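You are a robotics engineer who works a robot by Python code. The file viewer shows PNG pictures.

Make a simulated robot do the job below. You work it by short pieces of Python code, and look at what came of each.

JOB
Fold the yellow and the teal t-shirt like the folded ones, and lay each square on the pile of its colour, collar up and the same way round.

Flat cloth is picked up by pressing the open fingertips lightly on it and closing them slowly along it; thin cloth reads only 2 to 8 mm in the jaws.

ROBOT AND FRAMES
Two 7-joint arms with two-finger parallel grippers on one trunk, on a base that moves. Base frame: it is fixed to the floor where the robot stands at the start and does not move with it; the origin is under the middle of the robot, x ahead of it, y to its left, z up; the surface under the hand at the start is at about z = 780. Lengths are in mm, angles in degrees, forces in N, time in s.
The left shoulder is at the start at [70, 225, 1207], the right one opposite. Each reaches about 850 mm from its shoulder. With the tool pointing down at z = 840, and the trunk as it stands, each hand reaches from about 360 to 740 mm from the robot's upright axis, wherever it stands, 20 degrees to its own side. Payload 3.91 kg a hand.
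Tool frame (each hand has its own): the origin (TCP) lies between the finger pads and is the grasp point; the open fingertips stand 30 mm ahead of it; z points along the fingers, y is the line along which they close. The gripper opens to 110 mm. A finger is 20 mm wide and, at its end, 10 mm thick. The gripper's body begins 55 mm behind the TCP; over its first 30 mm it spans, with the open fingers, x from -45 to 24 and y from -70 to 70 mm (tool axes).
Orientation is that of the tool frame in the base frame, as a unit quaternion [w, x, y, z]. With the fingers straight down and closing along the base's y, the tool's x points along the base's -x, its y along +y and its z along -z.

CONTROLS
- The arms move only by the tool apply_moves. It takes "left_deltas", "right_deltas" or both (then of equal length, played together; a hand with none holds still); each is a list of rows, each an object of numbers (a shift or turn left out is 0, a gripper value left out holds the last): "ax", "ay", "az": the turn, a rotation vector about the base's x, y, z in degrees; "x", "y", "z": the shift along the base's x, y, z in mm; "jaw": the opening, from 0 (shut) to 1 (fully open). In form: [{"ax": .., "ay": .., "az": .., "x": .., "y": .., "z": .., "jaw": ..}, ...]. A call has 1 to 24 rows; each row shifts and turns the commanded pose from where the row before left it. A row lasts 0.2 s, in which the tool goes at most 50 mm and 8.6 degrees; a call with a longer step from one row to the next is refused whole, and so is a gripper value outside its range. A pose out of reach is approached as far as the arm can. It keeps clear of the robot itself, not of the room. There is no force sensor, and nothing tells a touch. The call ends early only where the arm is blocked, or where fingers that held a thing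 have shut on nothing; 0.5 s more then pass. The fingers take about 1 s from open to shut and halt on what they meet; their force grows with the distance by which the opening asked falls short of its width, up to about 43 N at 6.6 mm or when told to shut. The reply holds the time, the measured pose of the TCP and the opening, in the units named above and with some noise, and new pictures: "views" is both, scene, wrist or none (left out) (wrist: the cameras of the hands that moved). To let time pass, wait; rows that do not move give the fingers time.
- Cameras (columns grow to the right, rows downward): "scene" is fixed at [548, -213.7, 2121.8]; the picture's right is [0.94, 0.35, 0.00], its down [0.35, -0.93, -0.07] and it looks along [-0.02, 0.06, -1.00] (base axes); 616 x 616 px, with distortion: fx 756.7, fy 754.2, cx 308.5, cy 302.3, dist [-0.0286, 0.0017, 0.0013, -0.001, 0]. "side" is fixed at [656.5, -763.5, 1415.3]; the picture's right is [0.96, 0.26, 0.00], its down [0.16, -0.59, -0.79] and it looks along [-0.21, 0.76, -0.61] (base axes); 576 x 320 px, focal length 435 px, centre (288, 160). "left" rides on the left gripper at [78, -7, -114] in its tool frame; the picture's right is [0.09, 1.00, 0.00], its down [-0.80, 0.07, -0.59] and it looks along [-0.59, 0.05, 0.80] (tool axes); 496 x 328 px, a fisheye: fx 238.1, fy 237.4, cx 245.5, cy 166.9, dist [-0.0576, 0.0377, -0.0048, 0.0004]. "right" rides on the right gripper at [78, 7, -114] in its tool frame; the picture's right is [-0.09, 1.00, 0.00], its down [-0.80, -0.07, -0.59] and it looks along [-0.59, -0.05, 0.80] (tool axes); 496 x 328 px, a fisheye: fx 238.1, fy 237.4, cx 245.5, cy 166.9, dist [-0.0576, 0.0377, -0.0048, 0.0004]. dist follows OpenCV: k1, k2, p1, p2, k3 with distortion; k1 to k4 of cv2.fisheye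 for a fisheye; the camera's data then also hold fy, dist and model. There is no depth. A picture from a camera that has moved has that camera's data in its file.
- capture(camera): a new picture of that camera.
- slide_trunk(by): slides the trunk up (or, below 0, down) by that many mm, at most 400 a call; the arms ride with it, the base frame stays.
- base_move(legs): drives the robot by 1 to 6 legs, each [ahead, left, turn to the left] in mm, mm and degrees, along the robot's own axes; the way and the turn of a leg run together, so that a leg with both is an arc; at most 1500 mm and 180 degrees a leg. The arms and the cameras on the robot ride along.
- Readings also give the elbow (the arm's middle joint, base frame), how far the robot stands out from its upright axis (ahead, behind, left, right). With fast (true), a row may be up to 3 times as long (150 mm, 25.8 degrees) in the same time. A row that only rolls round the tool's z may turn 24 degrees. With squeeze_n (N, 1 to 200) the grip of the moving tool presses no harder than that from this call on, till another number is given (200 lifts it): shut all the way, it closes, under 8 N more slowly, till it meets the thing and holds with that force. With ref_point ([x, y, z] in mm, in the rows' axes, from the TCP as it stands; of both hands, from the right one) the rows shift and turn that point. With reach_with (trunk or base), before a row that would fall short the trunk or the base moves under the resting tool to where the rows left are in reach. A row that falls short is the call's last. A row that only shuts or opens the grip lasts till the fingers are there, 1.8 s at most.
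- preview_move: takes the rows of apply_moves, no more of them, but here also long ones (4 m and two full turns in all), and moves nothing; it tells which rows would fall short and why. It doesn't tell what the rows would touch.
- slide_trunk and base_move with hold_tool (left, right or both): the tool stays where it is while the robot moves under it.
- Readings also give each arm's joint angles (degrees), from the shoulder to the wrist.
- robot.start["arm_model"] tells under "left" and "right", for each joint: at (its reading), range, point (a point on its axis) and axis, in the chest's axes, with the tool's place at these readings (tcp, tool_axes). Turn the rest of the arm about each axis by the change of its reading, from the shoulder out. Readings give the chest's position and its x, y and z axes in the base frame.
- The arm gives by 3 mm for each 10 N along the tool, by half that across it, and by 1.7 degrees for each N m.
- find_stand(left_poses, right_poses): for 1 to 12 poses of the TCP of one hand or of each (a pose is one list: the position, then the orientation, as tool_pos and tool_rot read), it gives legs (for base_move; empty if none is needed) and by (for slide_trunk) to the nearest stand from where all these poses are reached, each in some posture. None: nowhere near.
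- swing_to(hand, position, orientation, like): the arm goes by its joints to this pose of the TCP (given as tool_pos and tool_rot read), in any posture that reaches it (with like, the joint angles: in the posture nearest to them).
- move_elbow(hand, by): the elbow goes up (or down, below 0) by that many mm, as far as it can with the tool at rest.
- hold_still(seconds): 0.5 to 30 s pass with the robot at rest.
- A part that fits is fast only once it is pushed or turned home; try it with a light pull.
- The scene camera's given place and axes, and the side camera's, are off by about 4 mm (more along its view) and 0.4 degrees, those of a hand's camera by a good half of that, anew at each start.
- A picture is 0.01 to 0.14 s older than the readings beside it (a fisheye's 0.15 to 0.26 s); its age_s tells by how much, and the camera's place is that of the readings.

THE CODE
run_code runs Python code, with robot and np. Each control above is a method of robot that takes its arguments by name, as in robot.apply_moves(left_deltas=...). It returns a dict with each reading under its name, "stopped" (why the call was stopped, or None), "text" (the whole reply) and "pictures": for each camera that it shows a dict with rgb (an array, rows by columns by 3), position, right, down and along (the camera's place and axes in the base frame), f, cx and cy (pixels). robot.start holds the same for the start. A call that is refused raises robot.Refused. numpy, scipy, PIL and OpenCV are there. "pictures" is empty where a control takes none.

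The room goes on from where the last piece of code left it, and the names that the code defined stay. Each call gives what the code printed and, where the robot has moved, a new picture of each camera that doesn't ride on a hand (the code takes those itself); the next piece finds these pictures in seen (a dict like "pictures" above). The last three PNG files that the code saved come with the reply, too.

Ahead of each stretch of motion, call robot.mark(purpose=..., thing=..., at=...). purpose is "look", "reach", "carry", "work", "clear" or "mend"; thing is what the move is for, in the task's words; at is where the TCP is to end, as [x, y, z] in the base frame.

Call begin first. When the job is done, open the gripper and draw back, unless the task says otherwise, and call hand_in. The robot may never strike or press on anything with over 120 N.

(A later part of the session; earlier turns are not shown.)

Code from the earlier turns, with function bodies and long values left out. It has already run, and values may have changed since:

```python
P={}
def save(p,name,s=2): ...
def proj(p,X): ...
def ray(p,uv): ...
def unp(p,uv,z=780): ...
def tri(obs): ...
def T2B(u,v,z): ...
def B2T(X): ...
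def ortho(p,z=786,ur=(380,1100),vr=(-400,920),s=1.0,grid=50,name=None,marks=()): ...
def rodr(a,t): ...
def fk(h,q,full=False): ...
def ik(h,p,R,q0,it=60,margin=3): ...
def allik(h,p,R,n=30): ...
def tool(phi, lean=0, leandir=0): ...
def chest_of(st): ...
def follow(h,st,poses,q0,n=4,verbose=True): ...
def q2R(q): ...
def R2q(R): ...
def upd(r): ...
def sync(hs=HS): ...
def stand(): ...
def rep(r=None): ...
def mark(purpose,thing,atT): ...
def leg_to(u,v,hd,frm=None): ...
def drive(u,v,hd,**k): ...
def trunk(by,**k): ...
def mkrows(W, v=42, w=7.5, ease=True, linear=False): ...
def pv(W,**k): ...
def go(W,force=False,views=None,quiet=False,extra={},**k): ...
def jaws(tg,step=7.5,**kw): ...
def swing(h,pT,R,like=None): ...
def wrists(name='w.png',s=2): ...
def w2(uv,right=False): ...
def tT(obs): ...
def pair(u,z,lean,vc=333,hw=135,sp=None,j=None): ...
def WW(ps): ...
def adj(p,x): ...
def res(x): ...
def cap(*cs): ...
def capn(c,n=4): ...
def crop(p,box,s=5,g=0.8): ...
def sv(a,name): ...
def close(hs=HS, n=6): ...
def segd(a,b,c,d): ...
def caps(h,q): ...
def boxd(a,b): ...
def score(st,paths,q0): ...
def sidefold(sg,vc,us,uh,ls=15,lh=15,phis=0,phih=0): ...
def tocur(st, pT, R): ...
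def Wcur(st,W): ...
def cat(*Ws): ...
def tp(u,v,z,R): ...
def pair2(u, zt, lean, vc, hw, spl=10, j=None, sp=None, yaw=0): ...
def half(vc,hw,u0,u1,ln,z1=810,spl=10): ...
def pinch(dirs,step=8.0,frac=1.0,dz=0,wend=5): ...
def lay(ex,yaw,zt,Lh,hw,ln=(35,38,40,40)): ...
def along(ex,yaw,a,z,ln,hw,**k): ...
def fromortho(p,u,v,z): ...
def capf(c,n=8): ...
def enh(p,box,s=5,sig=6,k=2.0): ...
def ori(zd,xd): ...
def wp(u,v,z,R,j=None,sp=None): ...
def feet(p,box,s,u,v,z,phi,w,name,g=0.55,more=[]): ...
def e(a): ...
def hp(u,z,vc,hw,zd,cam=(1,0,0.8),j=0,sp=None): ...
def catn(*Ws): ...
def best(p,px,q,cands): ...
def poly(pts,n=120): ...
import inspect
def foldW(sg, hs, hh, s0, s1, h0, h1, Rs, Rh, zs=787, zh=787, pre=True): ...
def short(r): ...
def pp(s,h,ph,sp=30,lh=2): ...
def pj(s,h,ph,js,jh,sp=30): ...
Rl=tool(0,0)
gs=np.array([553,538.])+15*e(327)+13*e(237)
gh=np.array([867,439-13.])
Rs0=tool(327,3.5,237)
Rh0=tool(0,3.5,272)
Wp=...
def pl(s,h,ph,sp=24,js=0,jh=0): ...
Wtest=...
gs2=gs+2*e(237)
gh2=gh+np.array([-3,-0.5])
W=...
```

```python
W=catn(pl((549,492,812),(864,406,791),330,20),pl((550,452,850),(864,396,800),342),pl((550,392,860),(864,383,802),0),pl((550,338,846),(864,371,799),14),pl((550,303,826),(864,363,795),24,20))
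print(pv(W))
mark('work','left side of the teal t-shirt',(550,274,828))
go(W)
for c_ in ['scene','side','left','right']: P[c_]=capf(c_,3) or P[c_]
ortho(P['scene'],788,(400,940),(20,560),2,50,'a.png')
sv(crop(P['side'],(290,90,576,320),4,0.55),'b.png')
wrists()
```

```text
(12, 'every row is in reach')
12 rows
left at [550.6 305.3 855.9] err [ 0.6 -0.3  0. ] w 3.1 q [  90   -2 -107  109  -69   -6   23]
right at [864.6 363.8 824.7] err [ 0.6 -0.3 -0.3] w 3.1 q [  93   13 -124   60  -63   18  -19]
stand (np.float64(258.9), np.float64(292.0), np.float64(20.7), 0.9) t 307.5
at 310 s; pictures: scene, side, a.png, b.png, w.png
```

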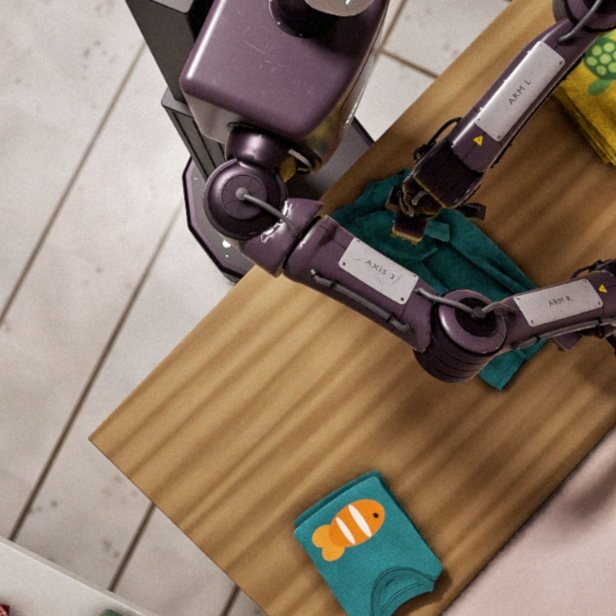

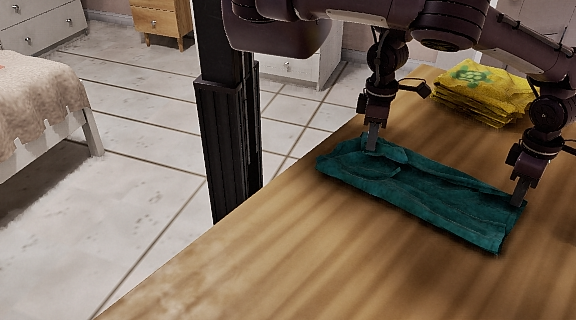

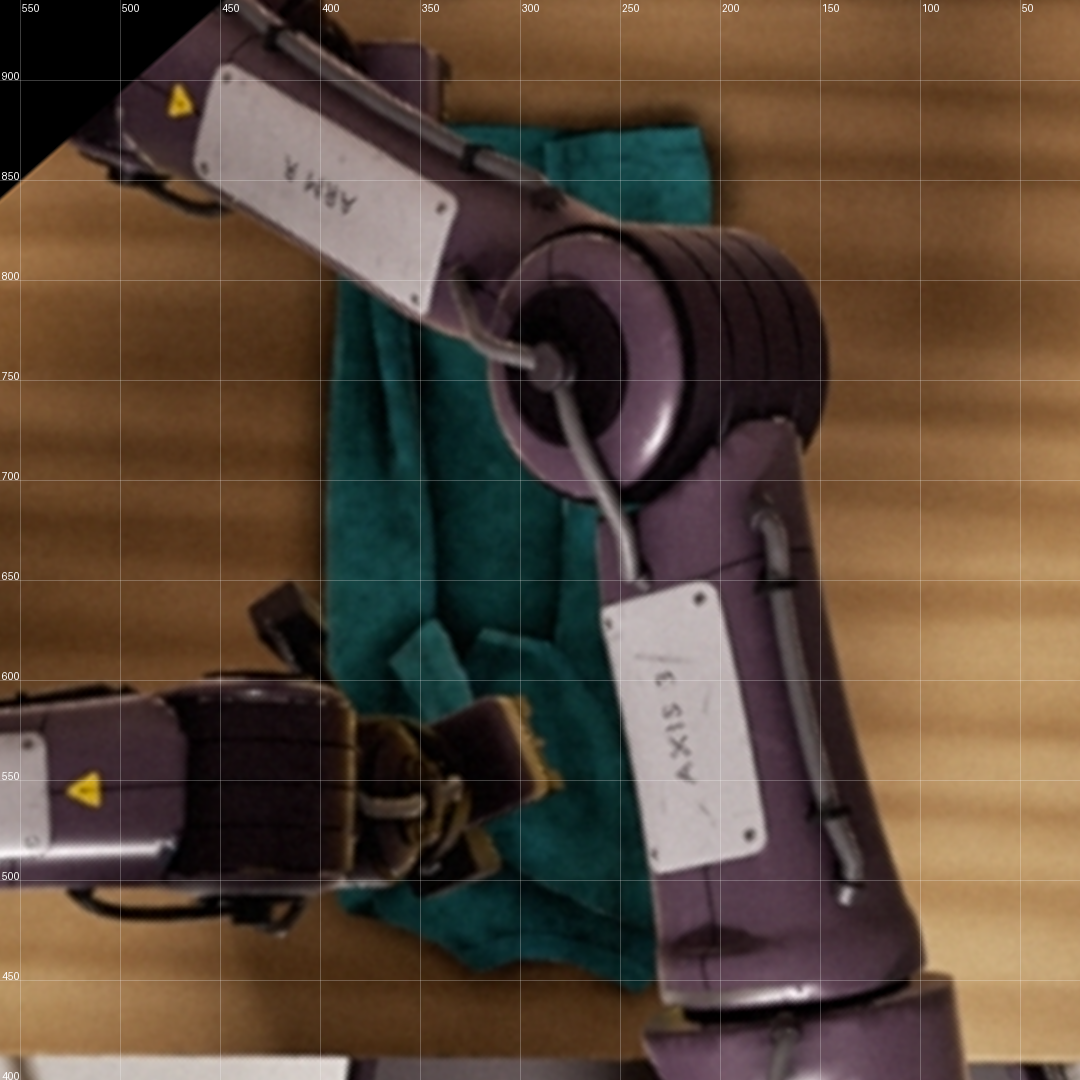

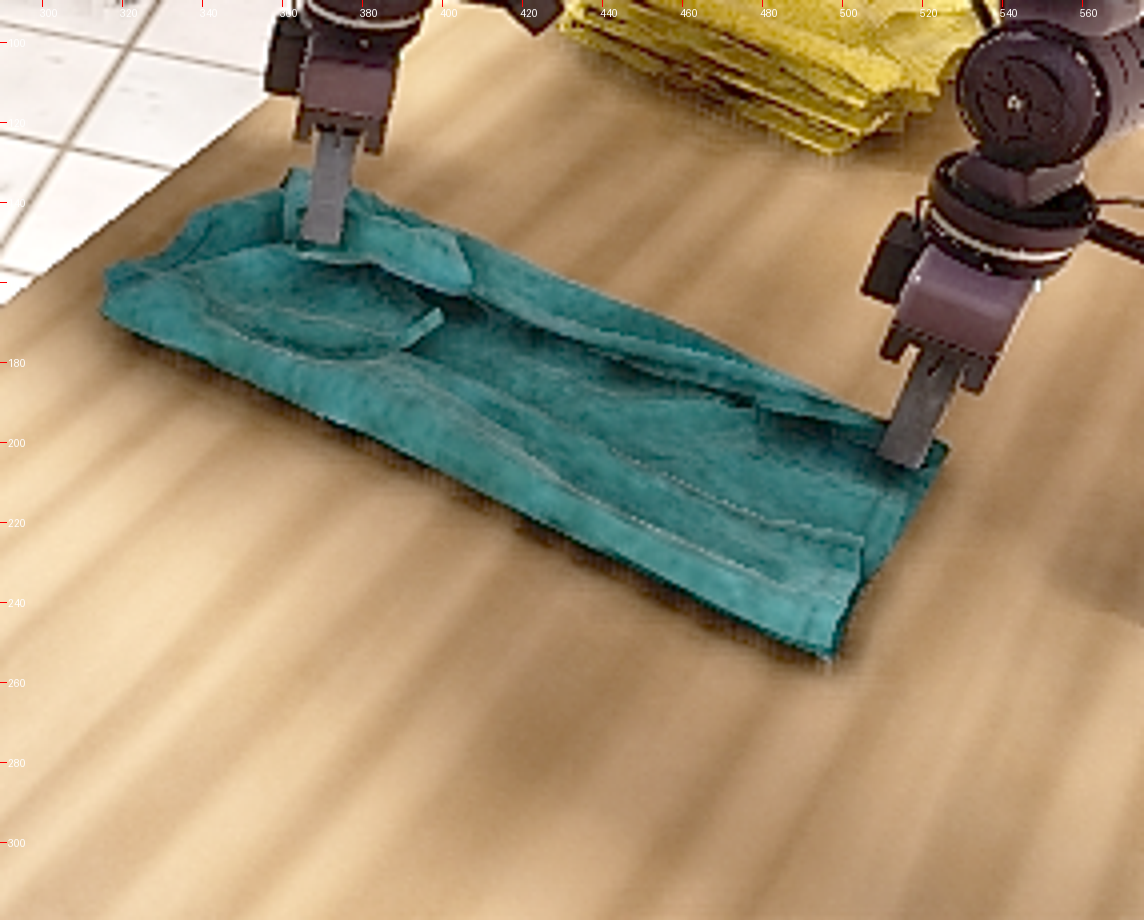

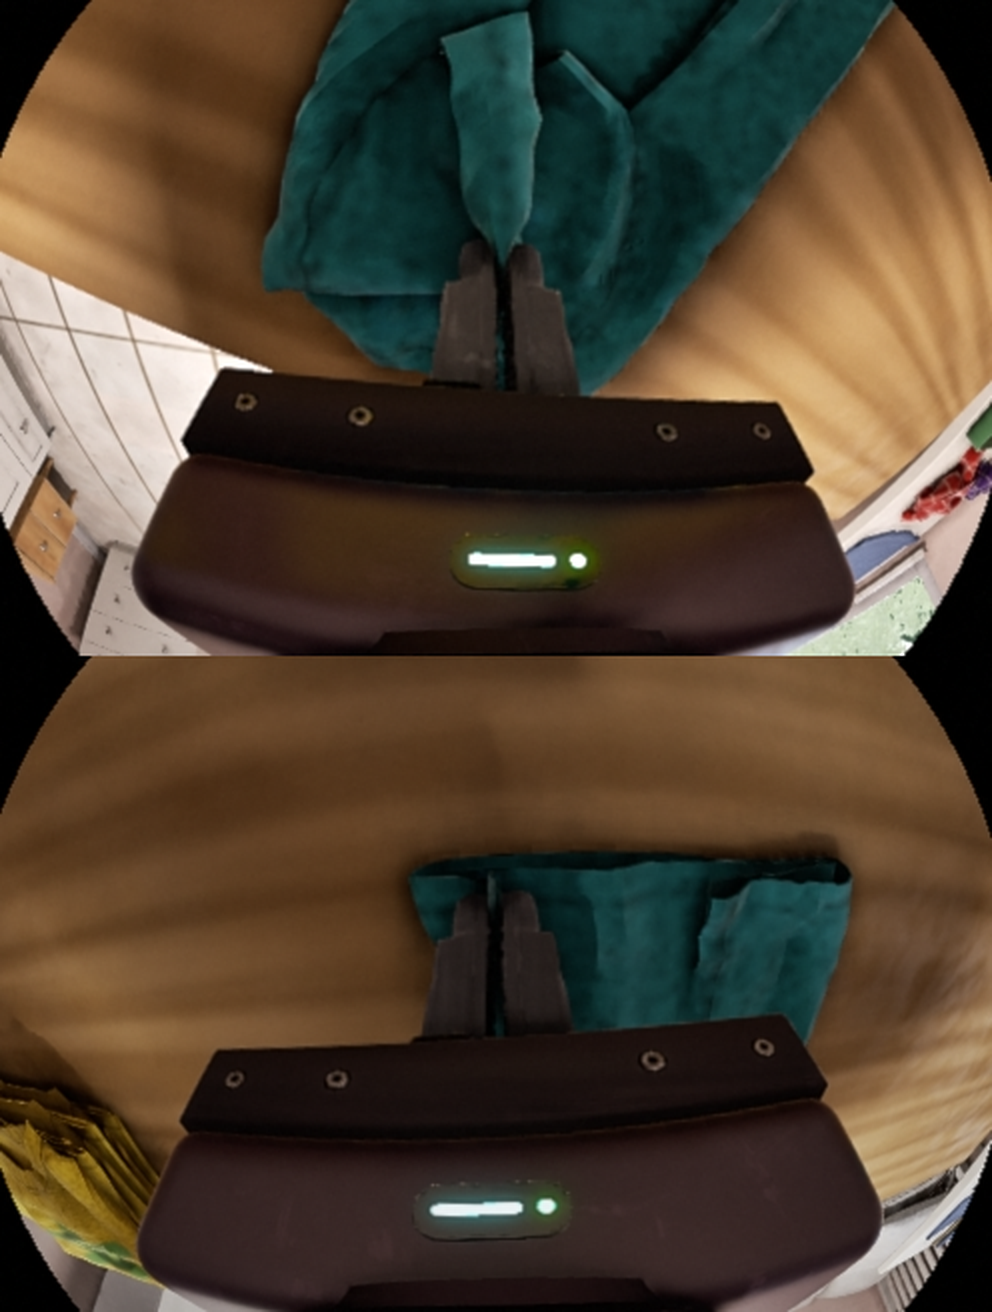

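```python
W=catn(pl((550,280,813),(864,352,793),28,14),pl((549,264,803),(864,342,790),30,10))
go(W)
for c_ in ['scene','side','left','right']: P[c_]=capf(c_,3) or P[c_]
ortho(P['scene'],788,(400,940),(20,560),2,50,'a.png')
sv(crop(P['side'],(290,90,576,320),4,0.55),'b.png')
ortho(P['right'],788,(780,920),(160,440),3,25,'c.png')
```

```text
5 rows
left at [549.5 266.2 833.6] err [ 0.5 -0.4  0.7] w 3.1 q [  86  -10 -108  102  -69   -8   29]
right at [864.  342.4 820.3] err [ 0.1 -0.7  0.3] w 3.1 q [  93   16 -124   64  -62   16  -19]
stand (np.float64(258.9), np.float64(292.0), np.float64(20.7), 0.9) t 313.0
at 313 s; pictures: scene, side, a.png, b.png, c.png
```

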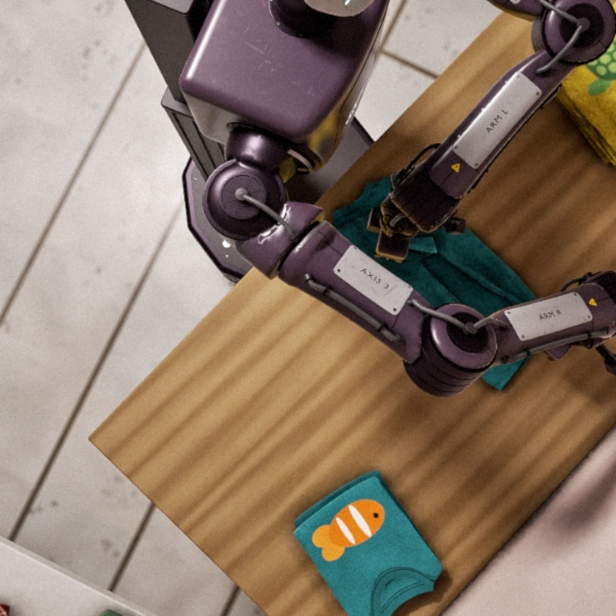

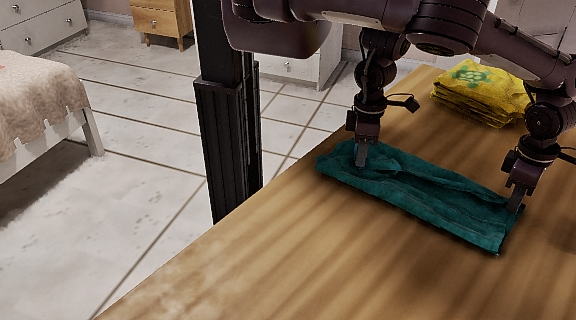

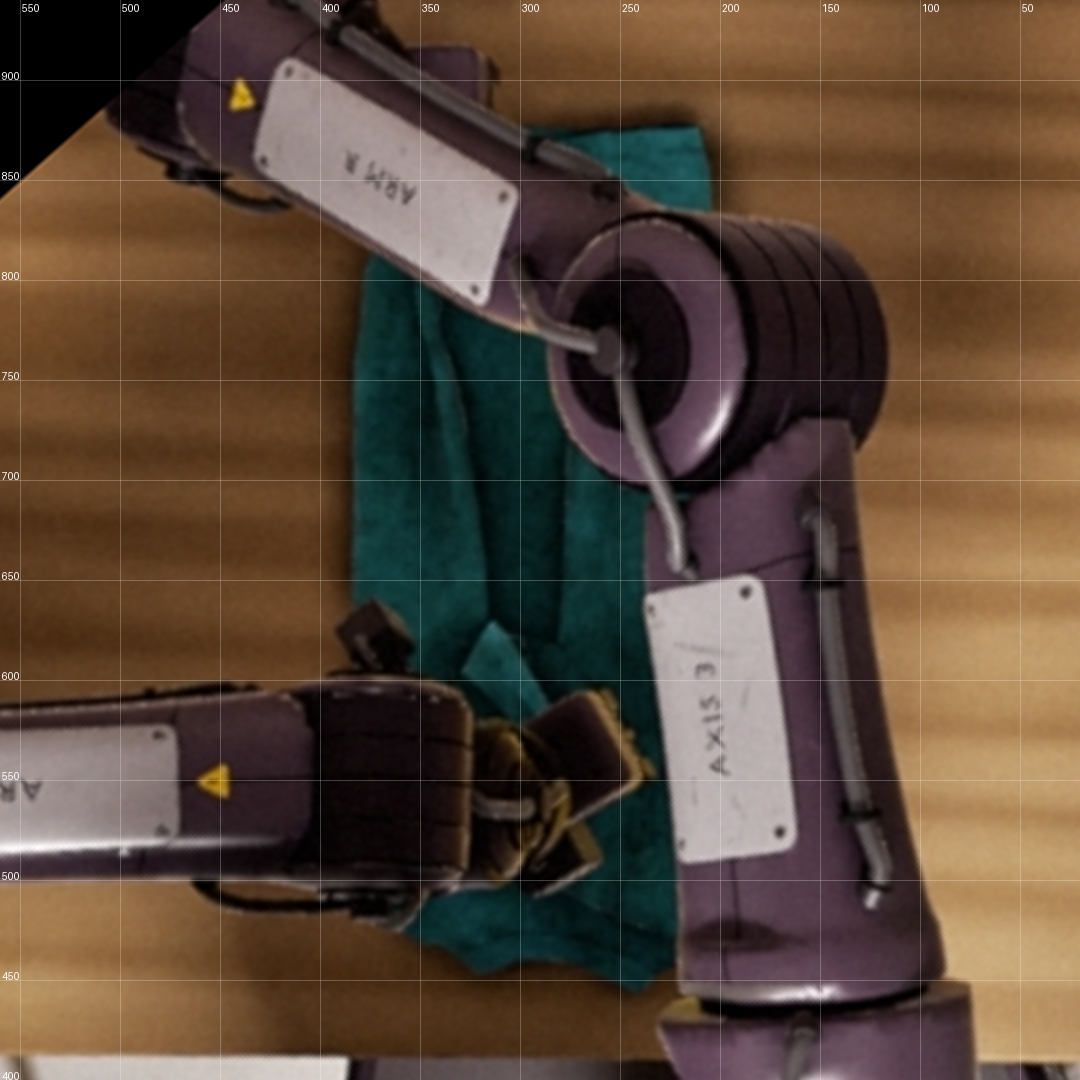

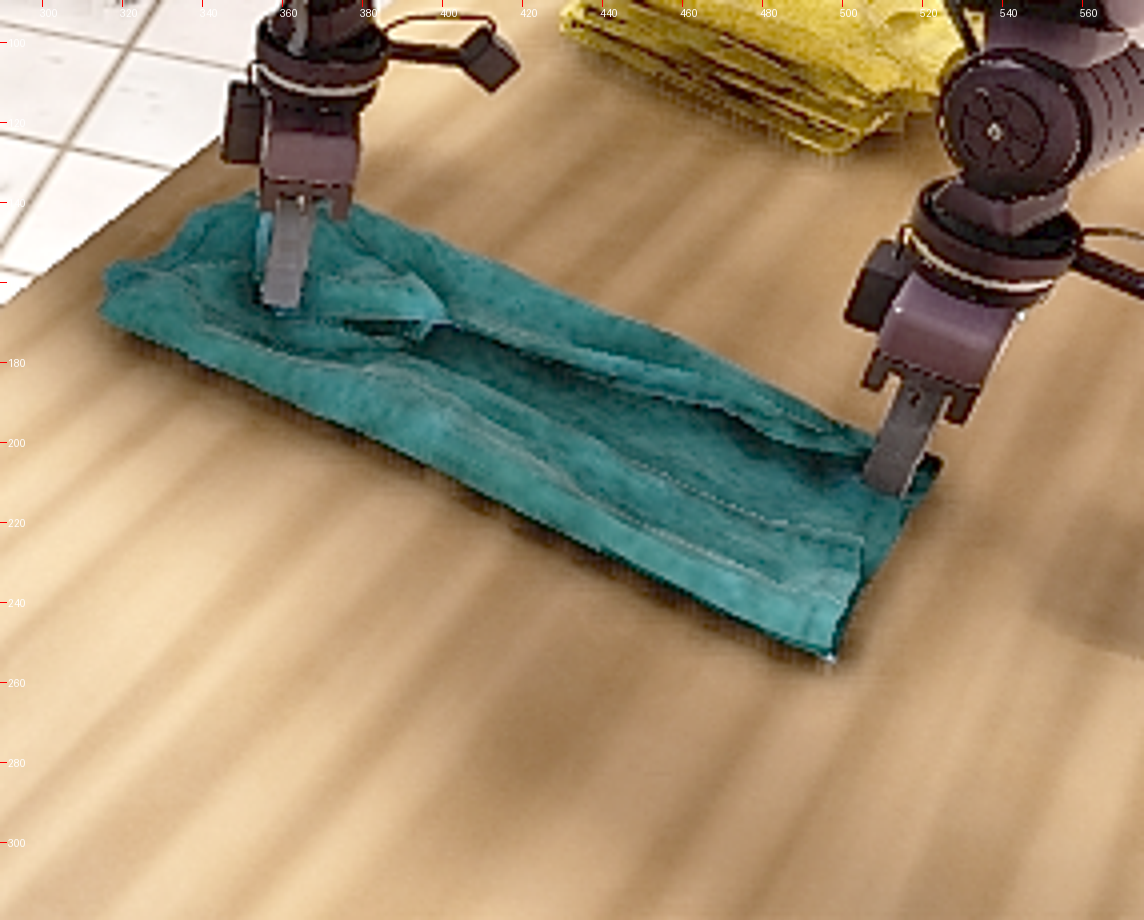

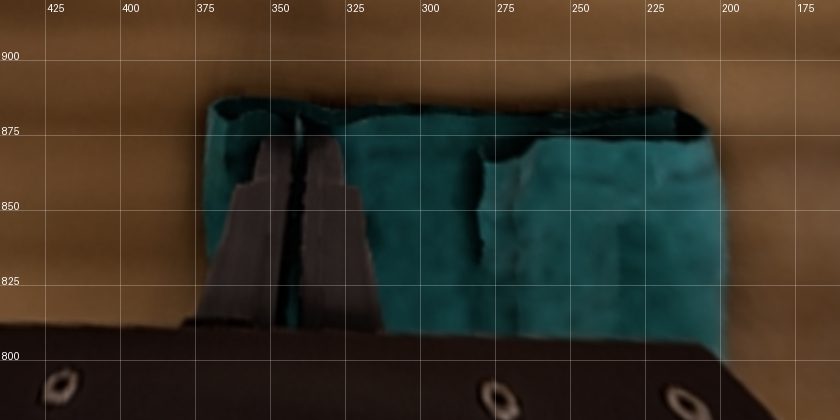

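```python
W=catn(pl((549,262,797),(864,342,787),30,8),pl((550,260,797),(864,341,788),30,1.2,14,14),pl((556,250,797),(864,332,792),30,10,14,14),pl((572,226,799),(863,304,792),30,14,14,14),
       pl((580,235,850),(858,285,840),24,26,14,14),pl((600,300,900),(845,230,890),12,34,20,30))
print(pv(W))
mark('clear','left side of the teal t-shirt',(600,300,930))
go(W)
for c_ in ['scene','side','left','right']: P[c_]=capf(c_,3) or P[c_]
sv(crop(P['side'],(290,90,576,320),4,0.55),'b.png')
wrists()
```

```text
(12, 'every row is in reach')
12 rows
left at [601.3 302.6 930.5] err [1.3 0.  0.6] w 19.9 q [ 103   -3 -103  104  -69   10    9]
right at [845.4 229.7 919.3] err [ 0.4 -1.3 -0.7] w 30.4 q [ 110   40 -124   90  -70   14  -21]
stand (np.float64(258.9), np.float64(292.0), np.float64(20.7), 0.7) t 316.0
at 316 s; pictures: scene, side, b.png, w.png
```

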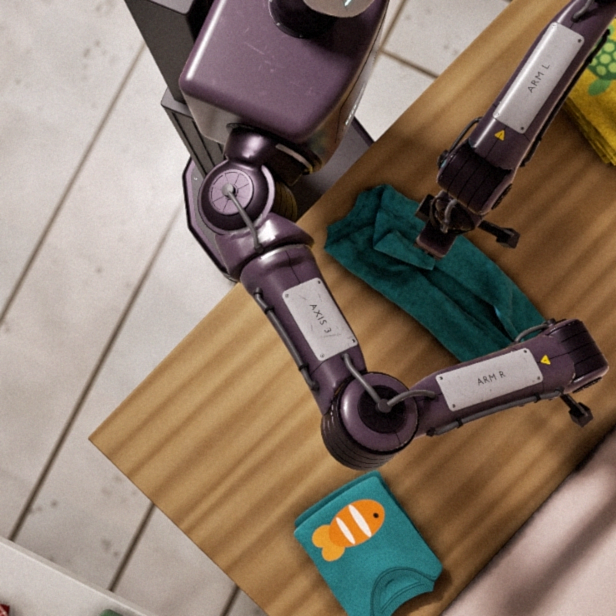

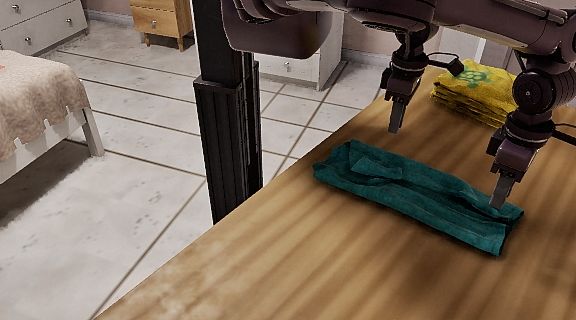

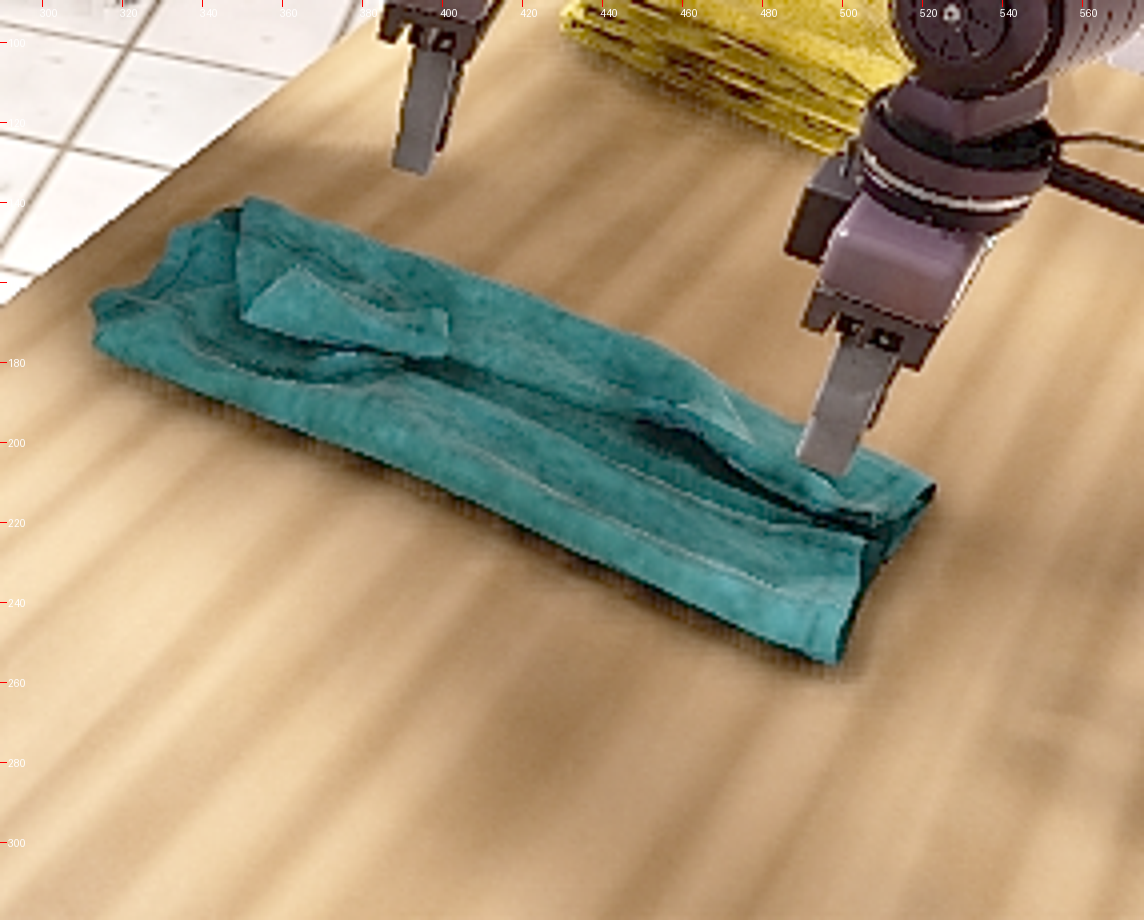

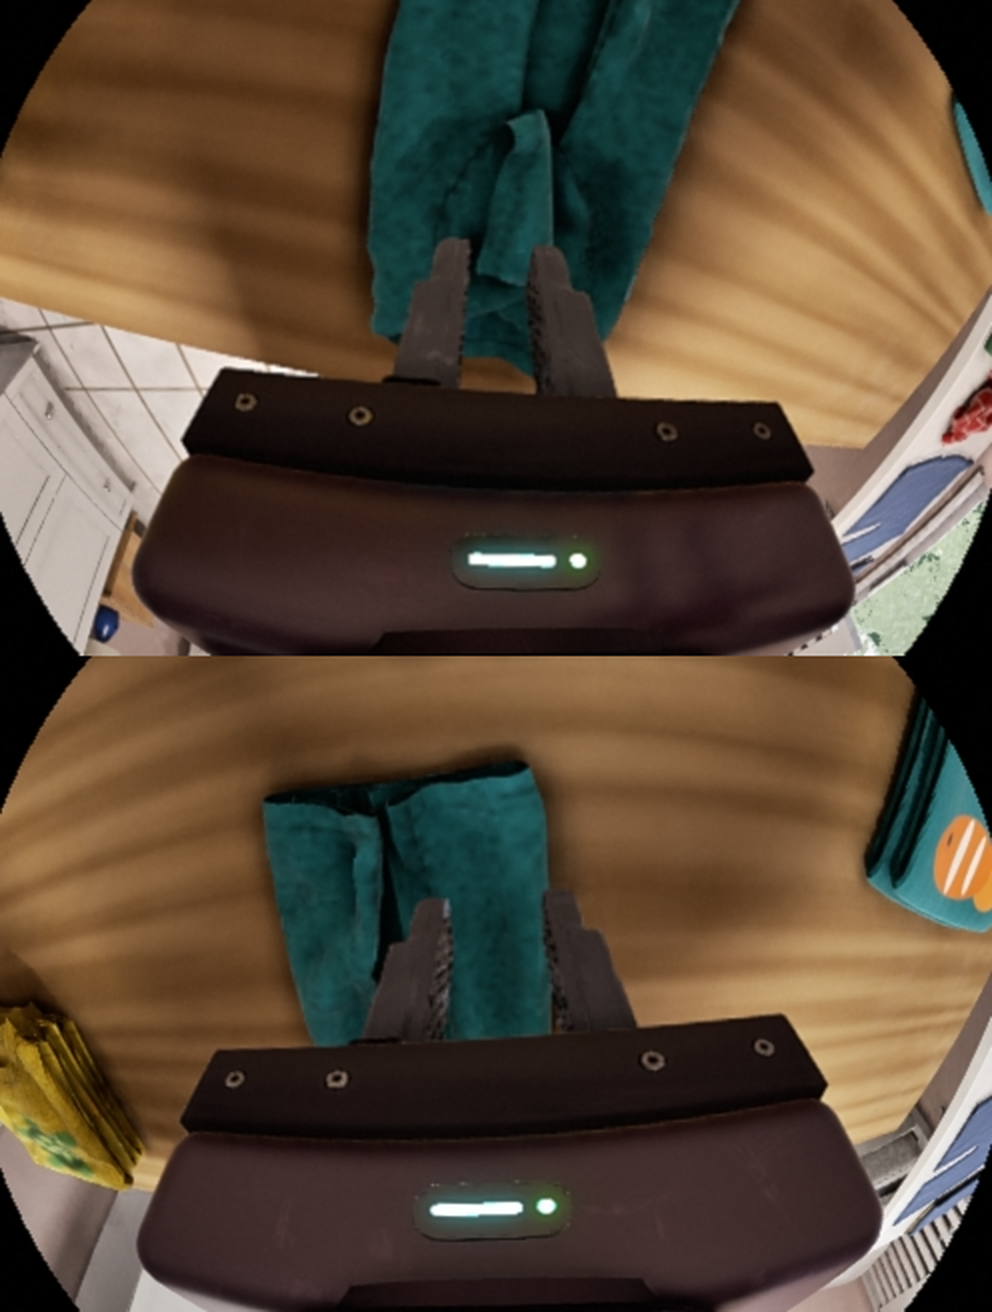

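```python
ortho(P['scene'],790,(420,920),(130,430),2.4,25,'a.png')
ortho(P['right'],792,(720,920),(160,400),4,25,'b.png')
ortho(P['left'],796,(440,720),(160,400),4,25,'c.png')
```

```text
at 316 s; pictures: a.png, b.png, c.png
```

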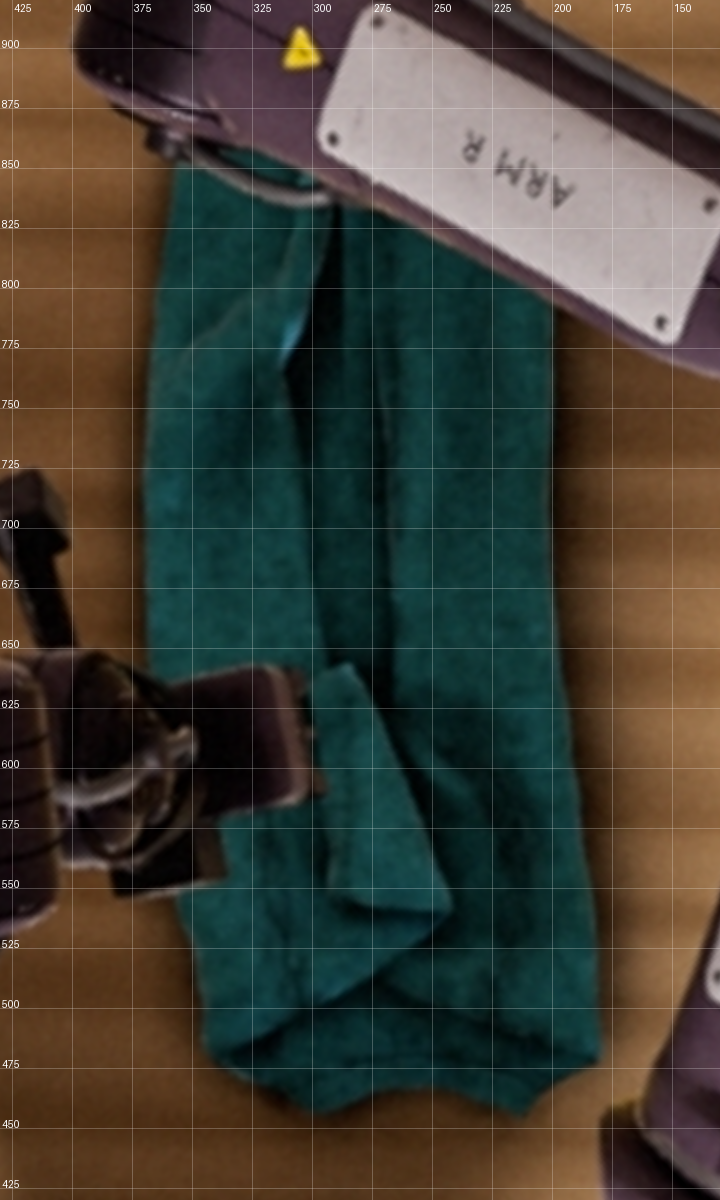

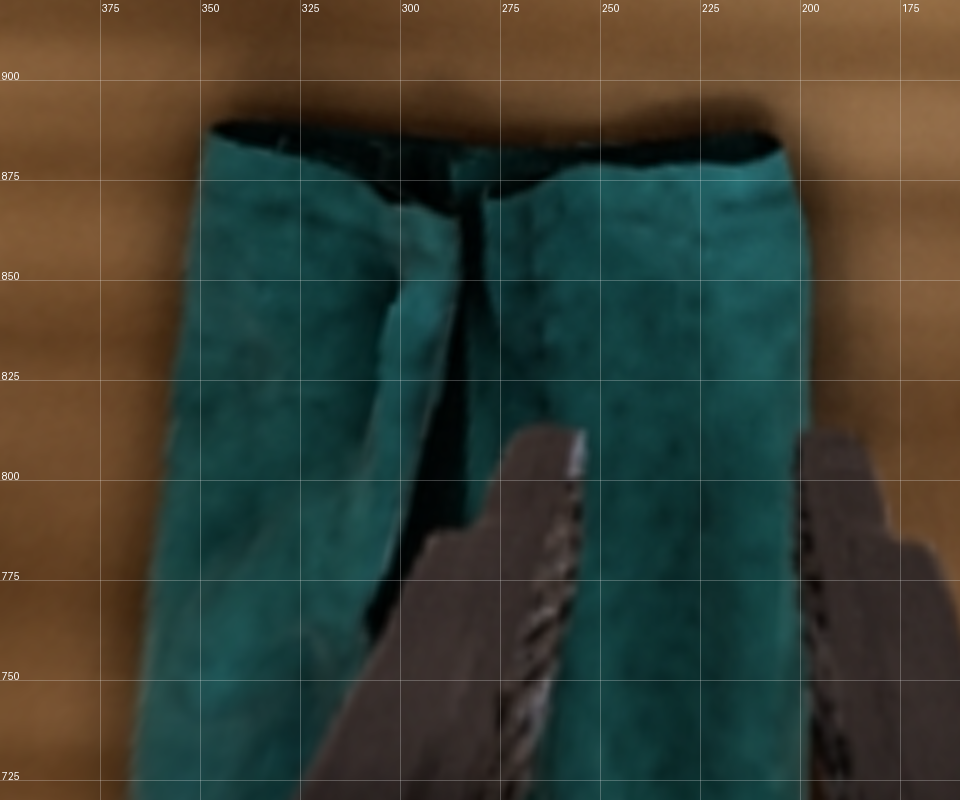

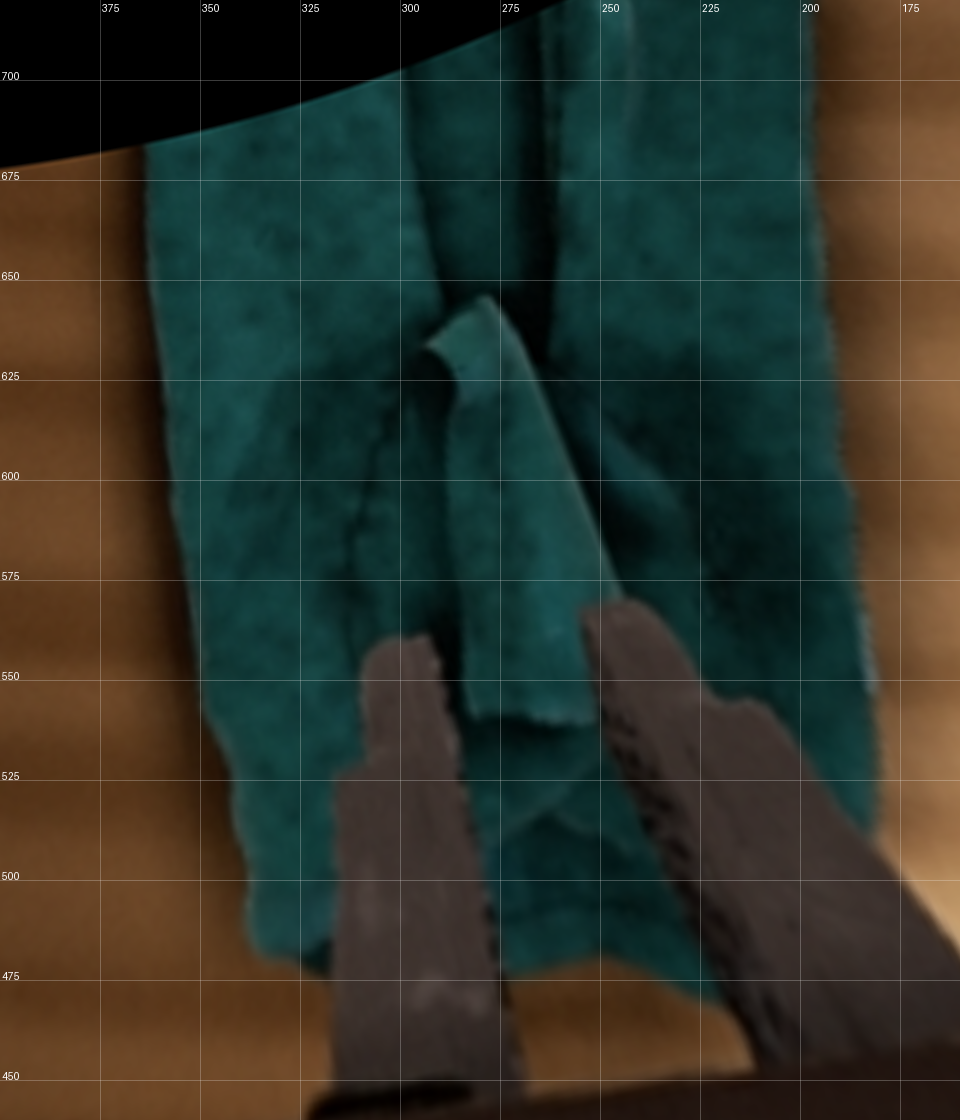

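```python
w=pair2(866,790,-6,276,50,spl=12,j=40,sp=20); print(w)
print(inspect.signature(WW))
Wp=WW([pair2(845,880,-2,276,60,12,44,38),pair2(864,830,-6,276,50,12,44,28)])
Wd=WW([pair2(864,783,-6,276,50,12,44,12)])
Wl=WW([pair2(845,812,2,276,56,12,0,20),pair2(800,862,16,275,57,12,0,30),pair2(740,898,30,273,57,12,0,30)])
We=WW([pair2(570,872,40,268,57,12,0,30),pair2(528,830,45,265,57,12,0,26),pair2(506,808,45,264,57,12,0,16)])
print(short(pv(Wcur((272,276,0,1),catn(Wp,Wd,Wl)))))
print(short(pv(Wcur((162,276,0,1),catn(WW([pair2(700,920,20,273,60,12,0,40),pair2(630,898,30,273,57,12,0,30)]),We)))))
print(short(pv(Wcur((200,276,0,1),catn(WW([pair2(700,920,20,273,60,12,0,40),pair2(630,898,30,273,57,12,0,30)]),We)))))
print(short(pv(Wcur((230,276,0,1),catn(Wp,Wd,Wl,We)))))
```

```text
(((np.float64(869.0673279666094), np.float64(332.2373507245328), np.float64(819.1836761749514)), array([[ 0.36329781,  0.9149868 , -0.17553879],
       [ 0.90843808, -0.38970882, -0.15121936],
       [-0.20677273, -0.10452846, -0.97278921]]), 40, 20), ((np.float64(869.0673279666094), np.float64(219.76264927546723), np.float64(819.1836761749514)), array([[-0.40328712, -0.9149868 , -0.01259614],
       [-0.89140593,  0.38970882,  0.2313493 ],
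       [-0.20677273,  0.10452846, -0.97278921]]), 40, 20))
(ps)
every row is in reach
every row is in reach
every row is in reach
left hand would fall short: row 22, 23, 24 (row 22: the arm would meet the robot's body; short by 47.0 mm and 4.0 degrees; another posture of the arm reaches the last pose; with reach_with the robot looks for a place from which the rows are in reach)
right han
at 316 s; pictures: scene, side
```

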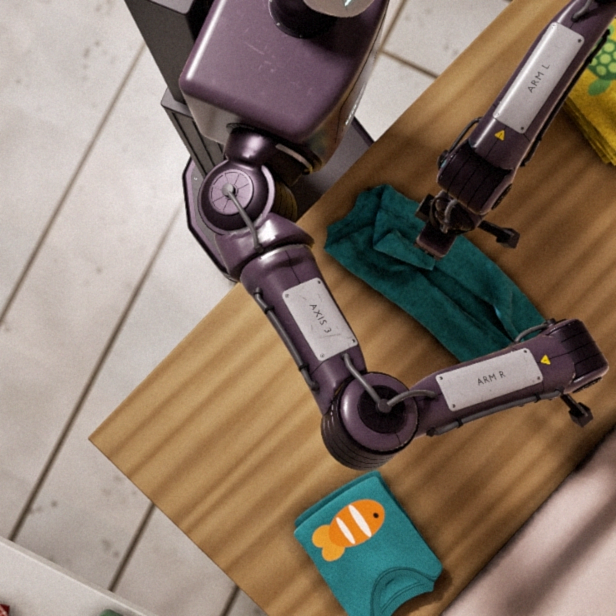

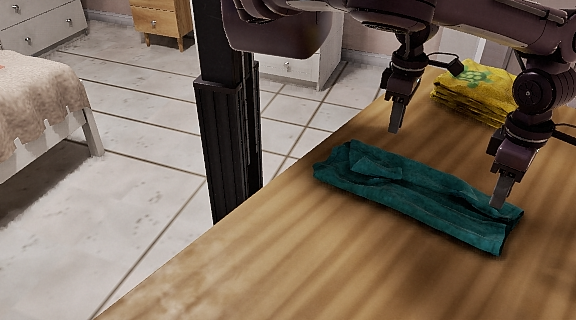

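```python
for su,le in [(250,25),(245,25),(240,30),(235,30),(225,35),(215,40)]:
    We2=WW([pair2(660,898,le,273,57,12,0,30),pair2(570,872,le,268,57,12,0,30),pair2(528,830,le,265,57,12,0,26),pair2(506,808,le,264,57,12,0,16)])
    print(su,le,short(pv(Wcur((su,276,0,1),catn(Wp,Wd))))[:90],'|',short(pv(Wcur((su,276,0,1),catn(WW([pair2(700,920,20,273,60,12,0,40)]),We2))))[:120])
```

```text
250 25 every row is in reach | left hand would fall short: row 21, 22, 23 (row 21: the arm would meet the robot's body; short by 5.0 mm and 0.0 degrees
245 25 every row is in reach | left hand would fall short: row 22, 23 (row 22: the arm would meet the robot's body; short by 12.0 mm and 0.0 degrees; t
240 30 every row is in reach | left hand would fall short: row 22, 23, 24 (row 22: the arm would meet the robot's body; short by 14.0 mm and 0.0 degree
235 30 every row is in reach | left hand would fall short: row 23, 24 (row 23: the arm would meet the robot's body; short by 15.0 mm and 0.0 degrees; t
225 35 every row is in reach | left hand would fall short: row 22, 23, 24 (row 22: the arm would meet the robot's body; short by 18.0 mm and 0.0 degree
215 40 left hand would fall short: row 17, 18, 20 (row 17: joint 3 at its end ; short by 5.0 mm a | left hand would fall short: row 21, 22, 23, 24 (row 21: the arm would meet the robot's body; short by 20.0 mm and 0.0 de
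at 316 s; pictures: scene, side
```

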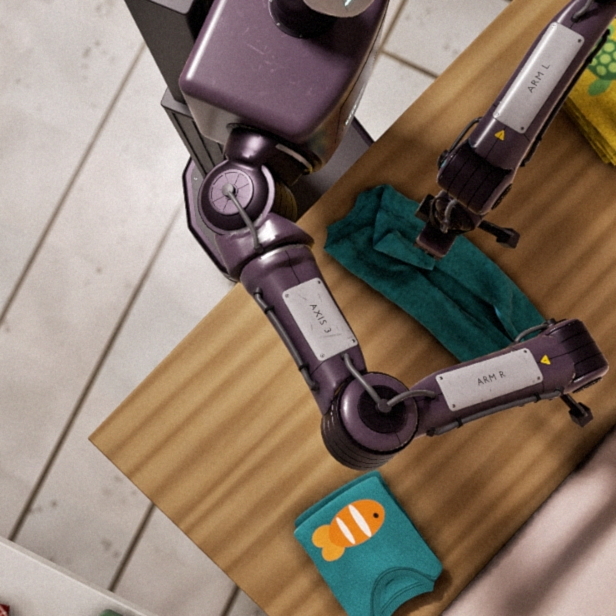

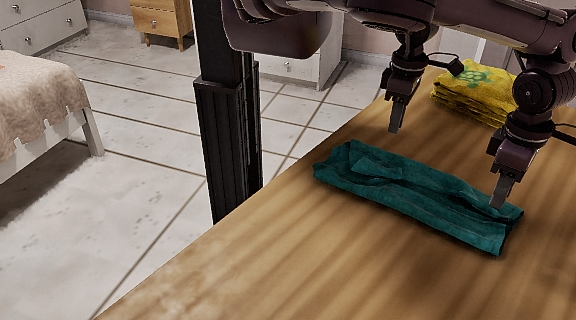

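```python
for su,le,sp in [(226,30,12),(226,35,20),(226,40,26),(232,30,20),(232,35,26),(226,26,12)]:
    We2=WW([pair2(660,898,le,273,57,12,0,30),pair2(570,872,le,268,57,sp,0,30),pair2(528,830,le,265,57,sp,0,26),pair2(506,806,le,264,57,sp,0,16)])
    print(su,le,sp,short(pv(Wcur((su,268,0,1),catn(Wp,Wd))))[:90],'|',short(pv(Wcur((su,268,0,1),catn(WW([pair2(700,920,20,273,60,12,0,40)]),We2))))[:230])
```

```text
226 30 12 right hand would fall short: row 21 (row 21: joint 3 at its end ; short by 3.0 mm and 0.0  | every row is in reach
226 35 20 right hand would fall short: row 21 (row 21: joint 3 at its end ; short by 3.0 mm and 0.0  | left hand would fall short: row 19, 20 (row 19: joint 4 at its end ; short by 5.0 mm and 0.0 degrees; another posture of the arm reaches the last pose; with reach_with the robot looks for a place from which the rows are in reach)

226 40 26 right hand would fall short: row 21 (row 21: joint 3 at its end ; short by 3.0 mm and 0.0  | left hand would fall short: row 19 (row 19: joint 4 at its end ; short by 17.0 mm and 3.0 degrees; another posture of the arm reaches the last pose; with reach_with the robot looks for a place from which the rows are in reach)
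232 30 20 every row is in reach | every row is in reach
232 35 26 every row is in reach | left hand would fall short: row 19 (row 19: joint 4 at its end ; short by 17.0 mm and 3.0 degrees; another posture of the arm reaches the last pose; with reach_with the robot looks for a place from which the rows are in reach)
rig
226 26 12 right hand would fall short: row 21 (row 21: joint 3 at its end ; short by 3.0 mm and 0.0  | every row is in reach
at 316 s; pictures: scene, side
```

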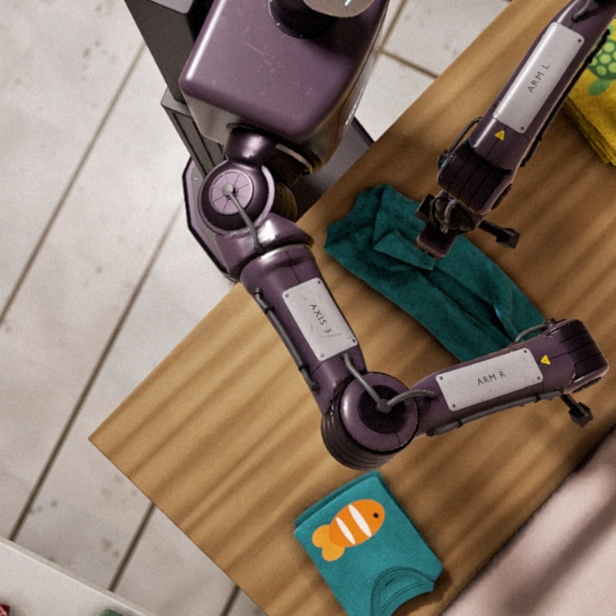

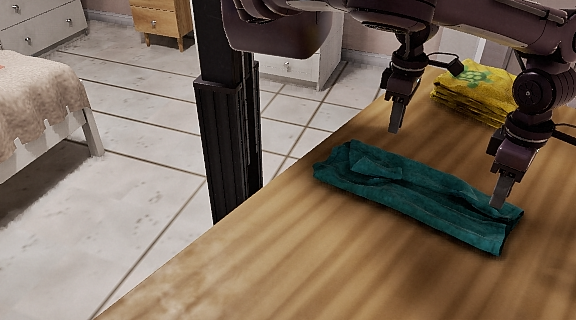

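```python
mark('reach','hem of the teal t-shirt',(866,276,815))
drive(236,270,0)
print(pv(Wp),pv(catn(Wp,Wd)))
go(Wp)
for c_ in ['scene','side','left','right']: P[c_]=capf(c_,3) or P[c_]
feet(P['left'],(130,20,370,200),4,864,326,786,90,44,'a.png')
feet(P['right'],(130,20,370,200),4,864,226,786,270,44,'b.png')
ortho(P['scene'],790,(420,920),(130,430),2.4,25,'c.png')
```

```text
left at [560.4 158.2 930.5] err [0. 0. 0.] w 19.9 q [ 103   -3 -103  104  -69   10    9]
right at [763.4   4.1 919.7] err [0. 0. 0.] w 30.4 q [ 110   40 -124   90  -70   14  -22]
stand (np.float64(234.9), np.float64(265.3), np.float64(-0.0), 0.8) t 318.0
(17, 'every row is in reach') (21, 'every row is in reach')
17 rows
left at [869.8 332.9 858.7] err [ 2.8  0.6 -0.5] w 43.7 q [  87   -4 -122   25  -70   40   36]
right at [870.1 223.  859.5] err [3.  3.2 0.3] w 44.5 q [  86  -10 -130   20  -66   48   41]
stand (np.float64(234.8), np.float64(265.2), np.float64(-0.0), 0.8) t 322.0
at 322 s; pictures: scene, side, a.png, b.png, c.png
```

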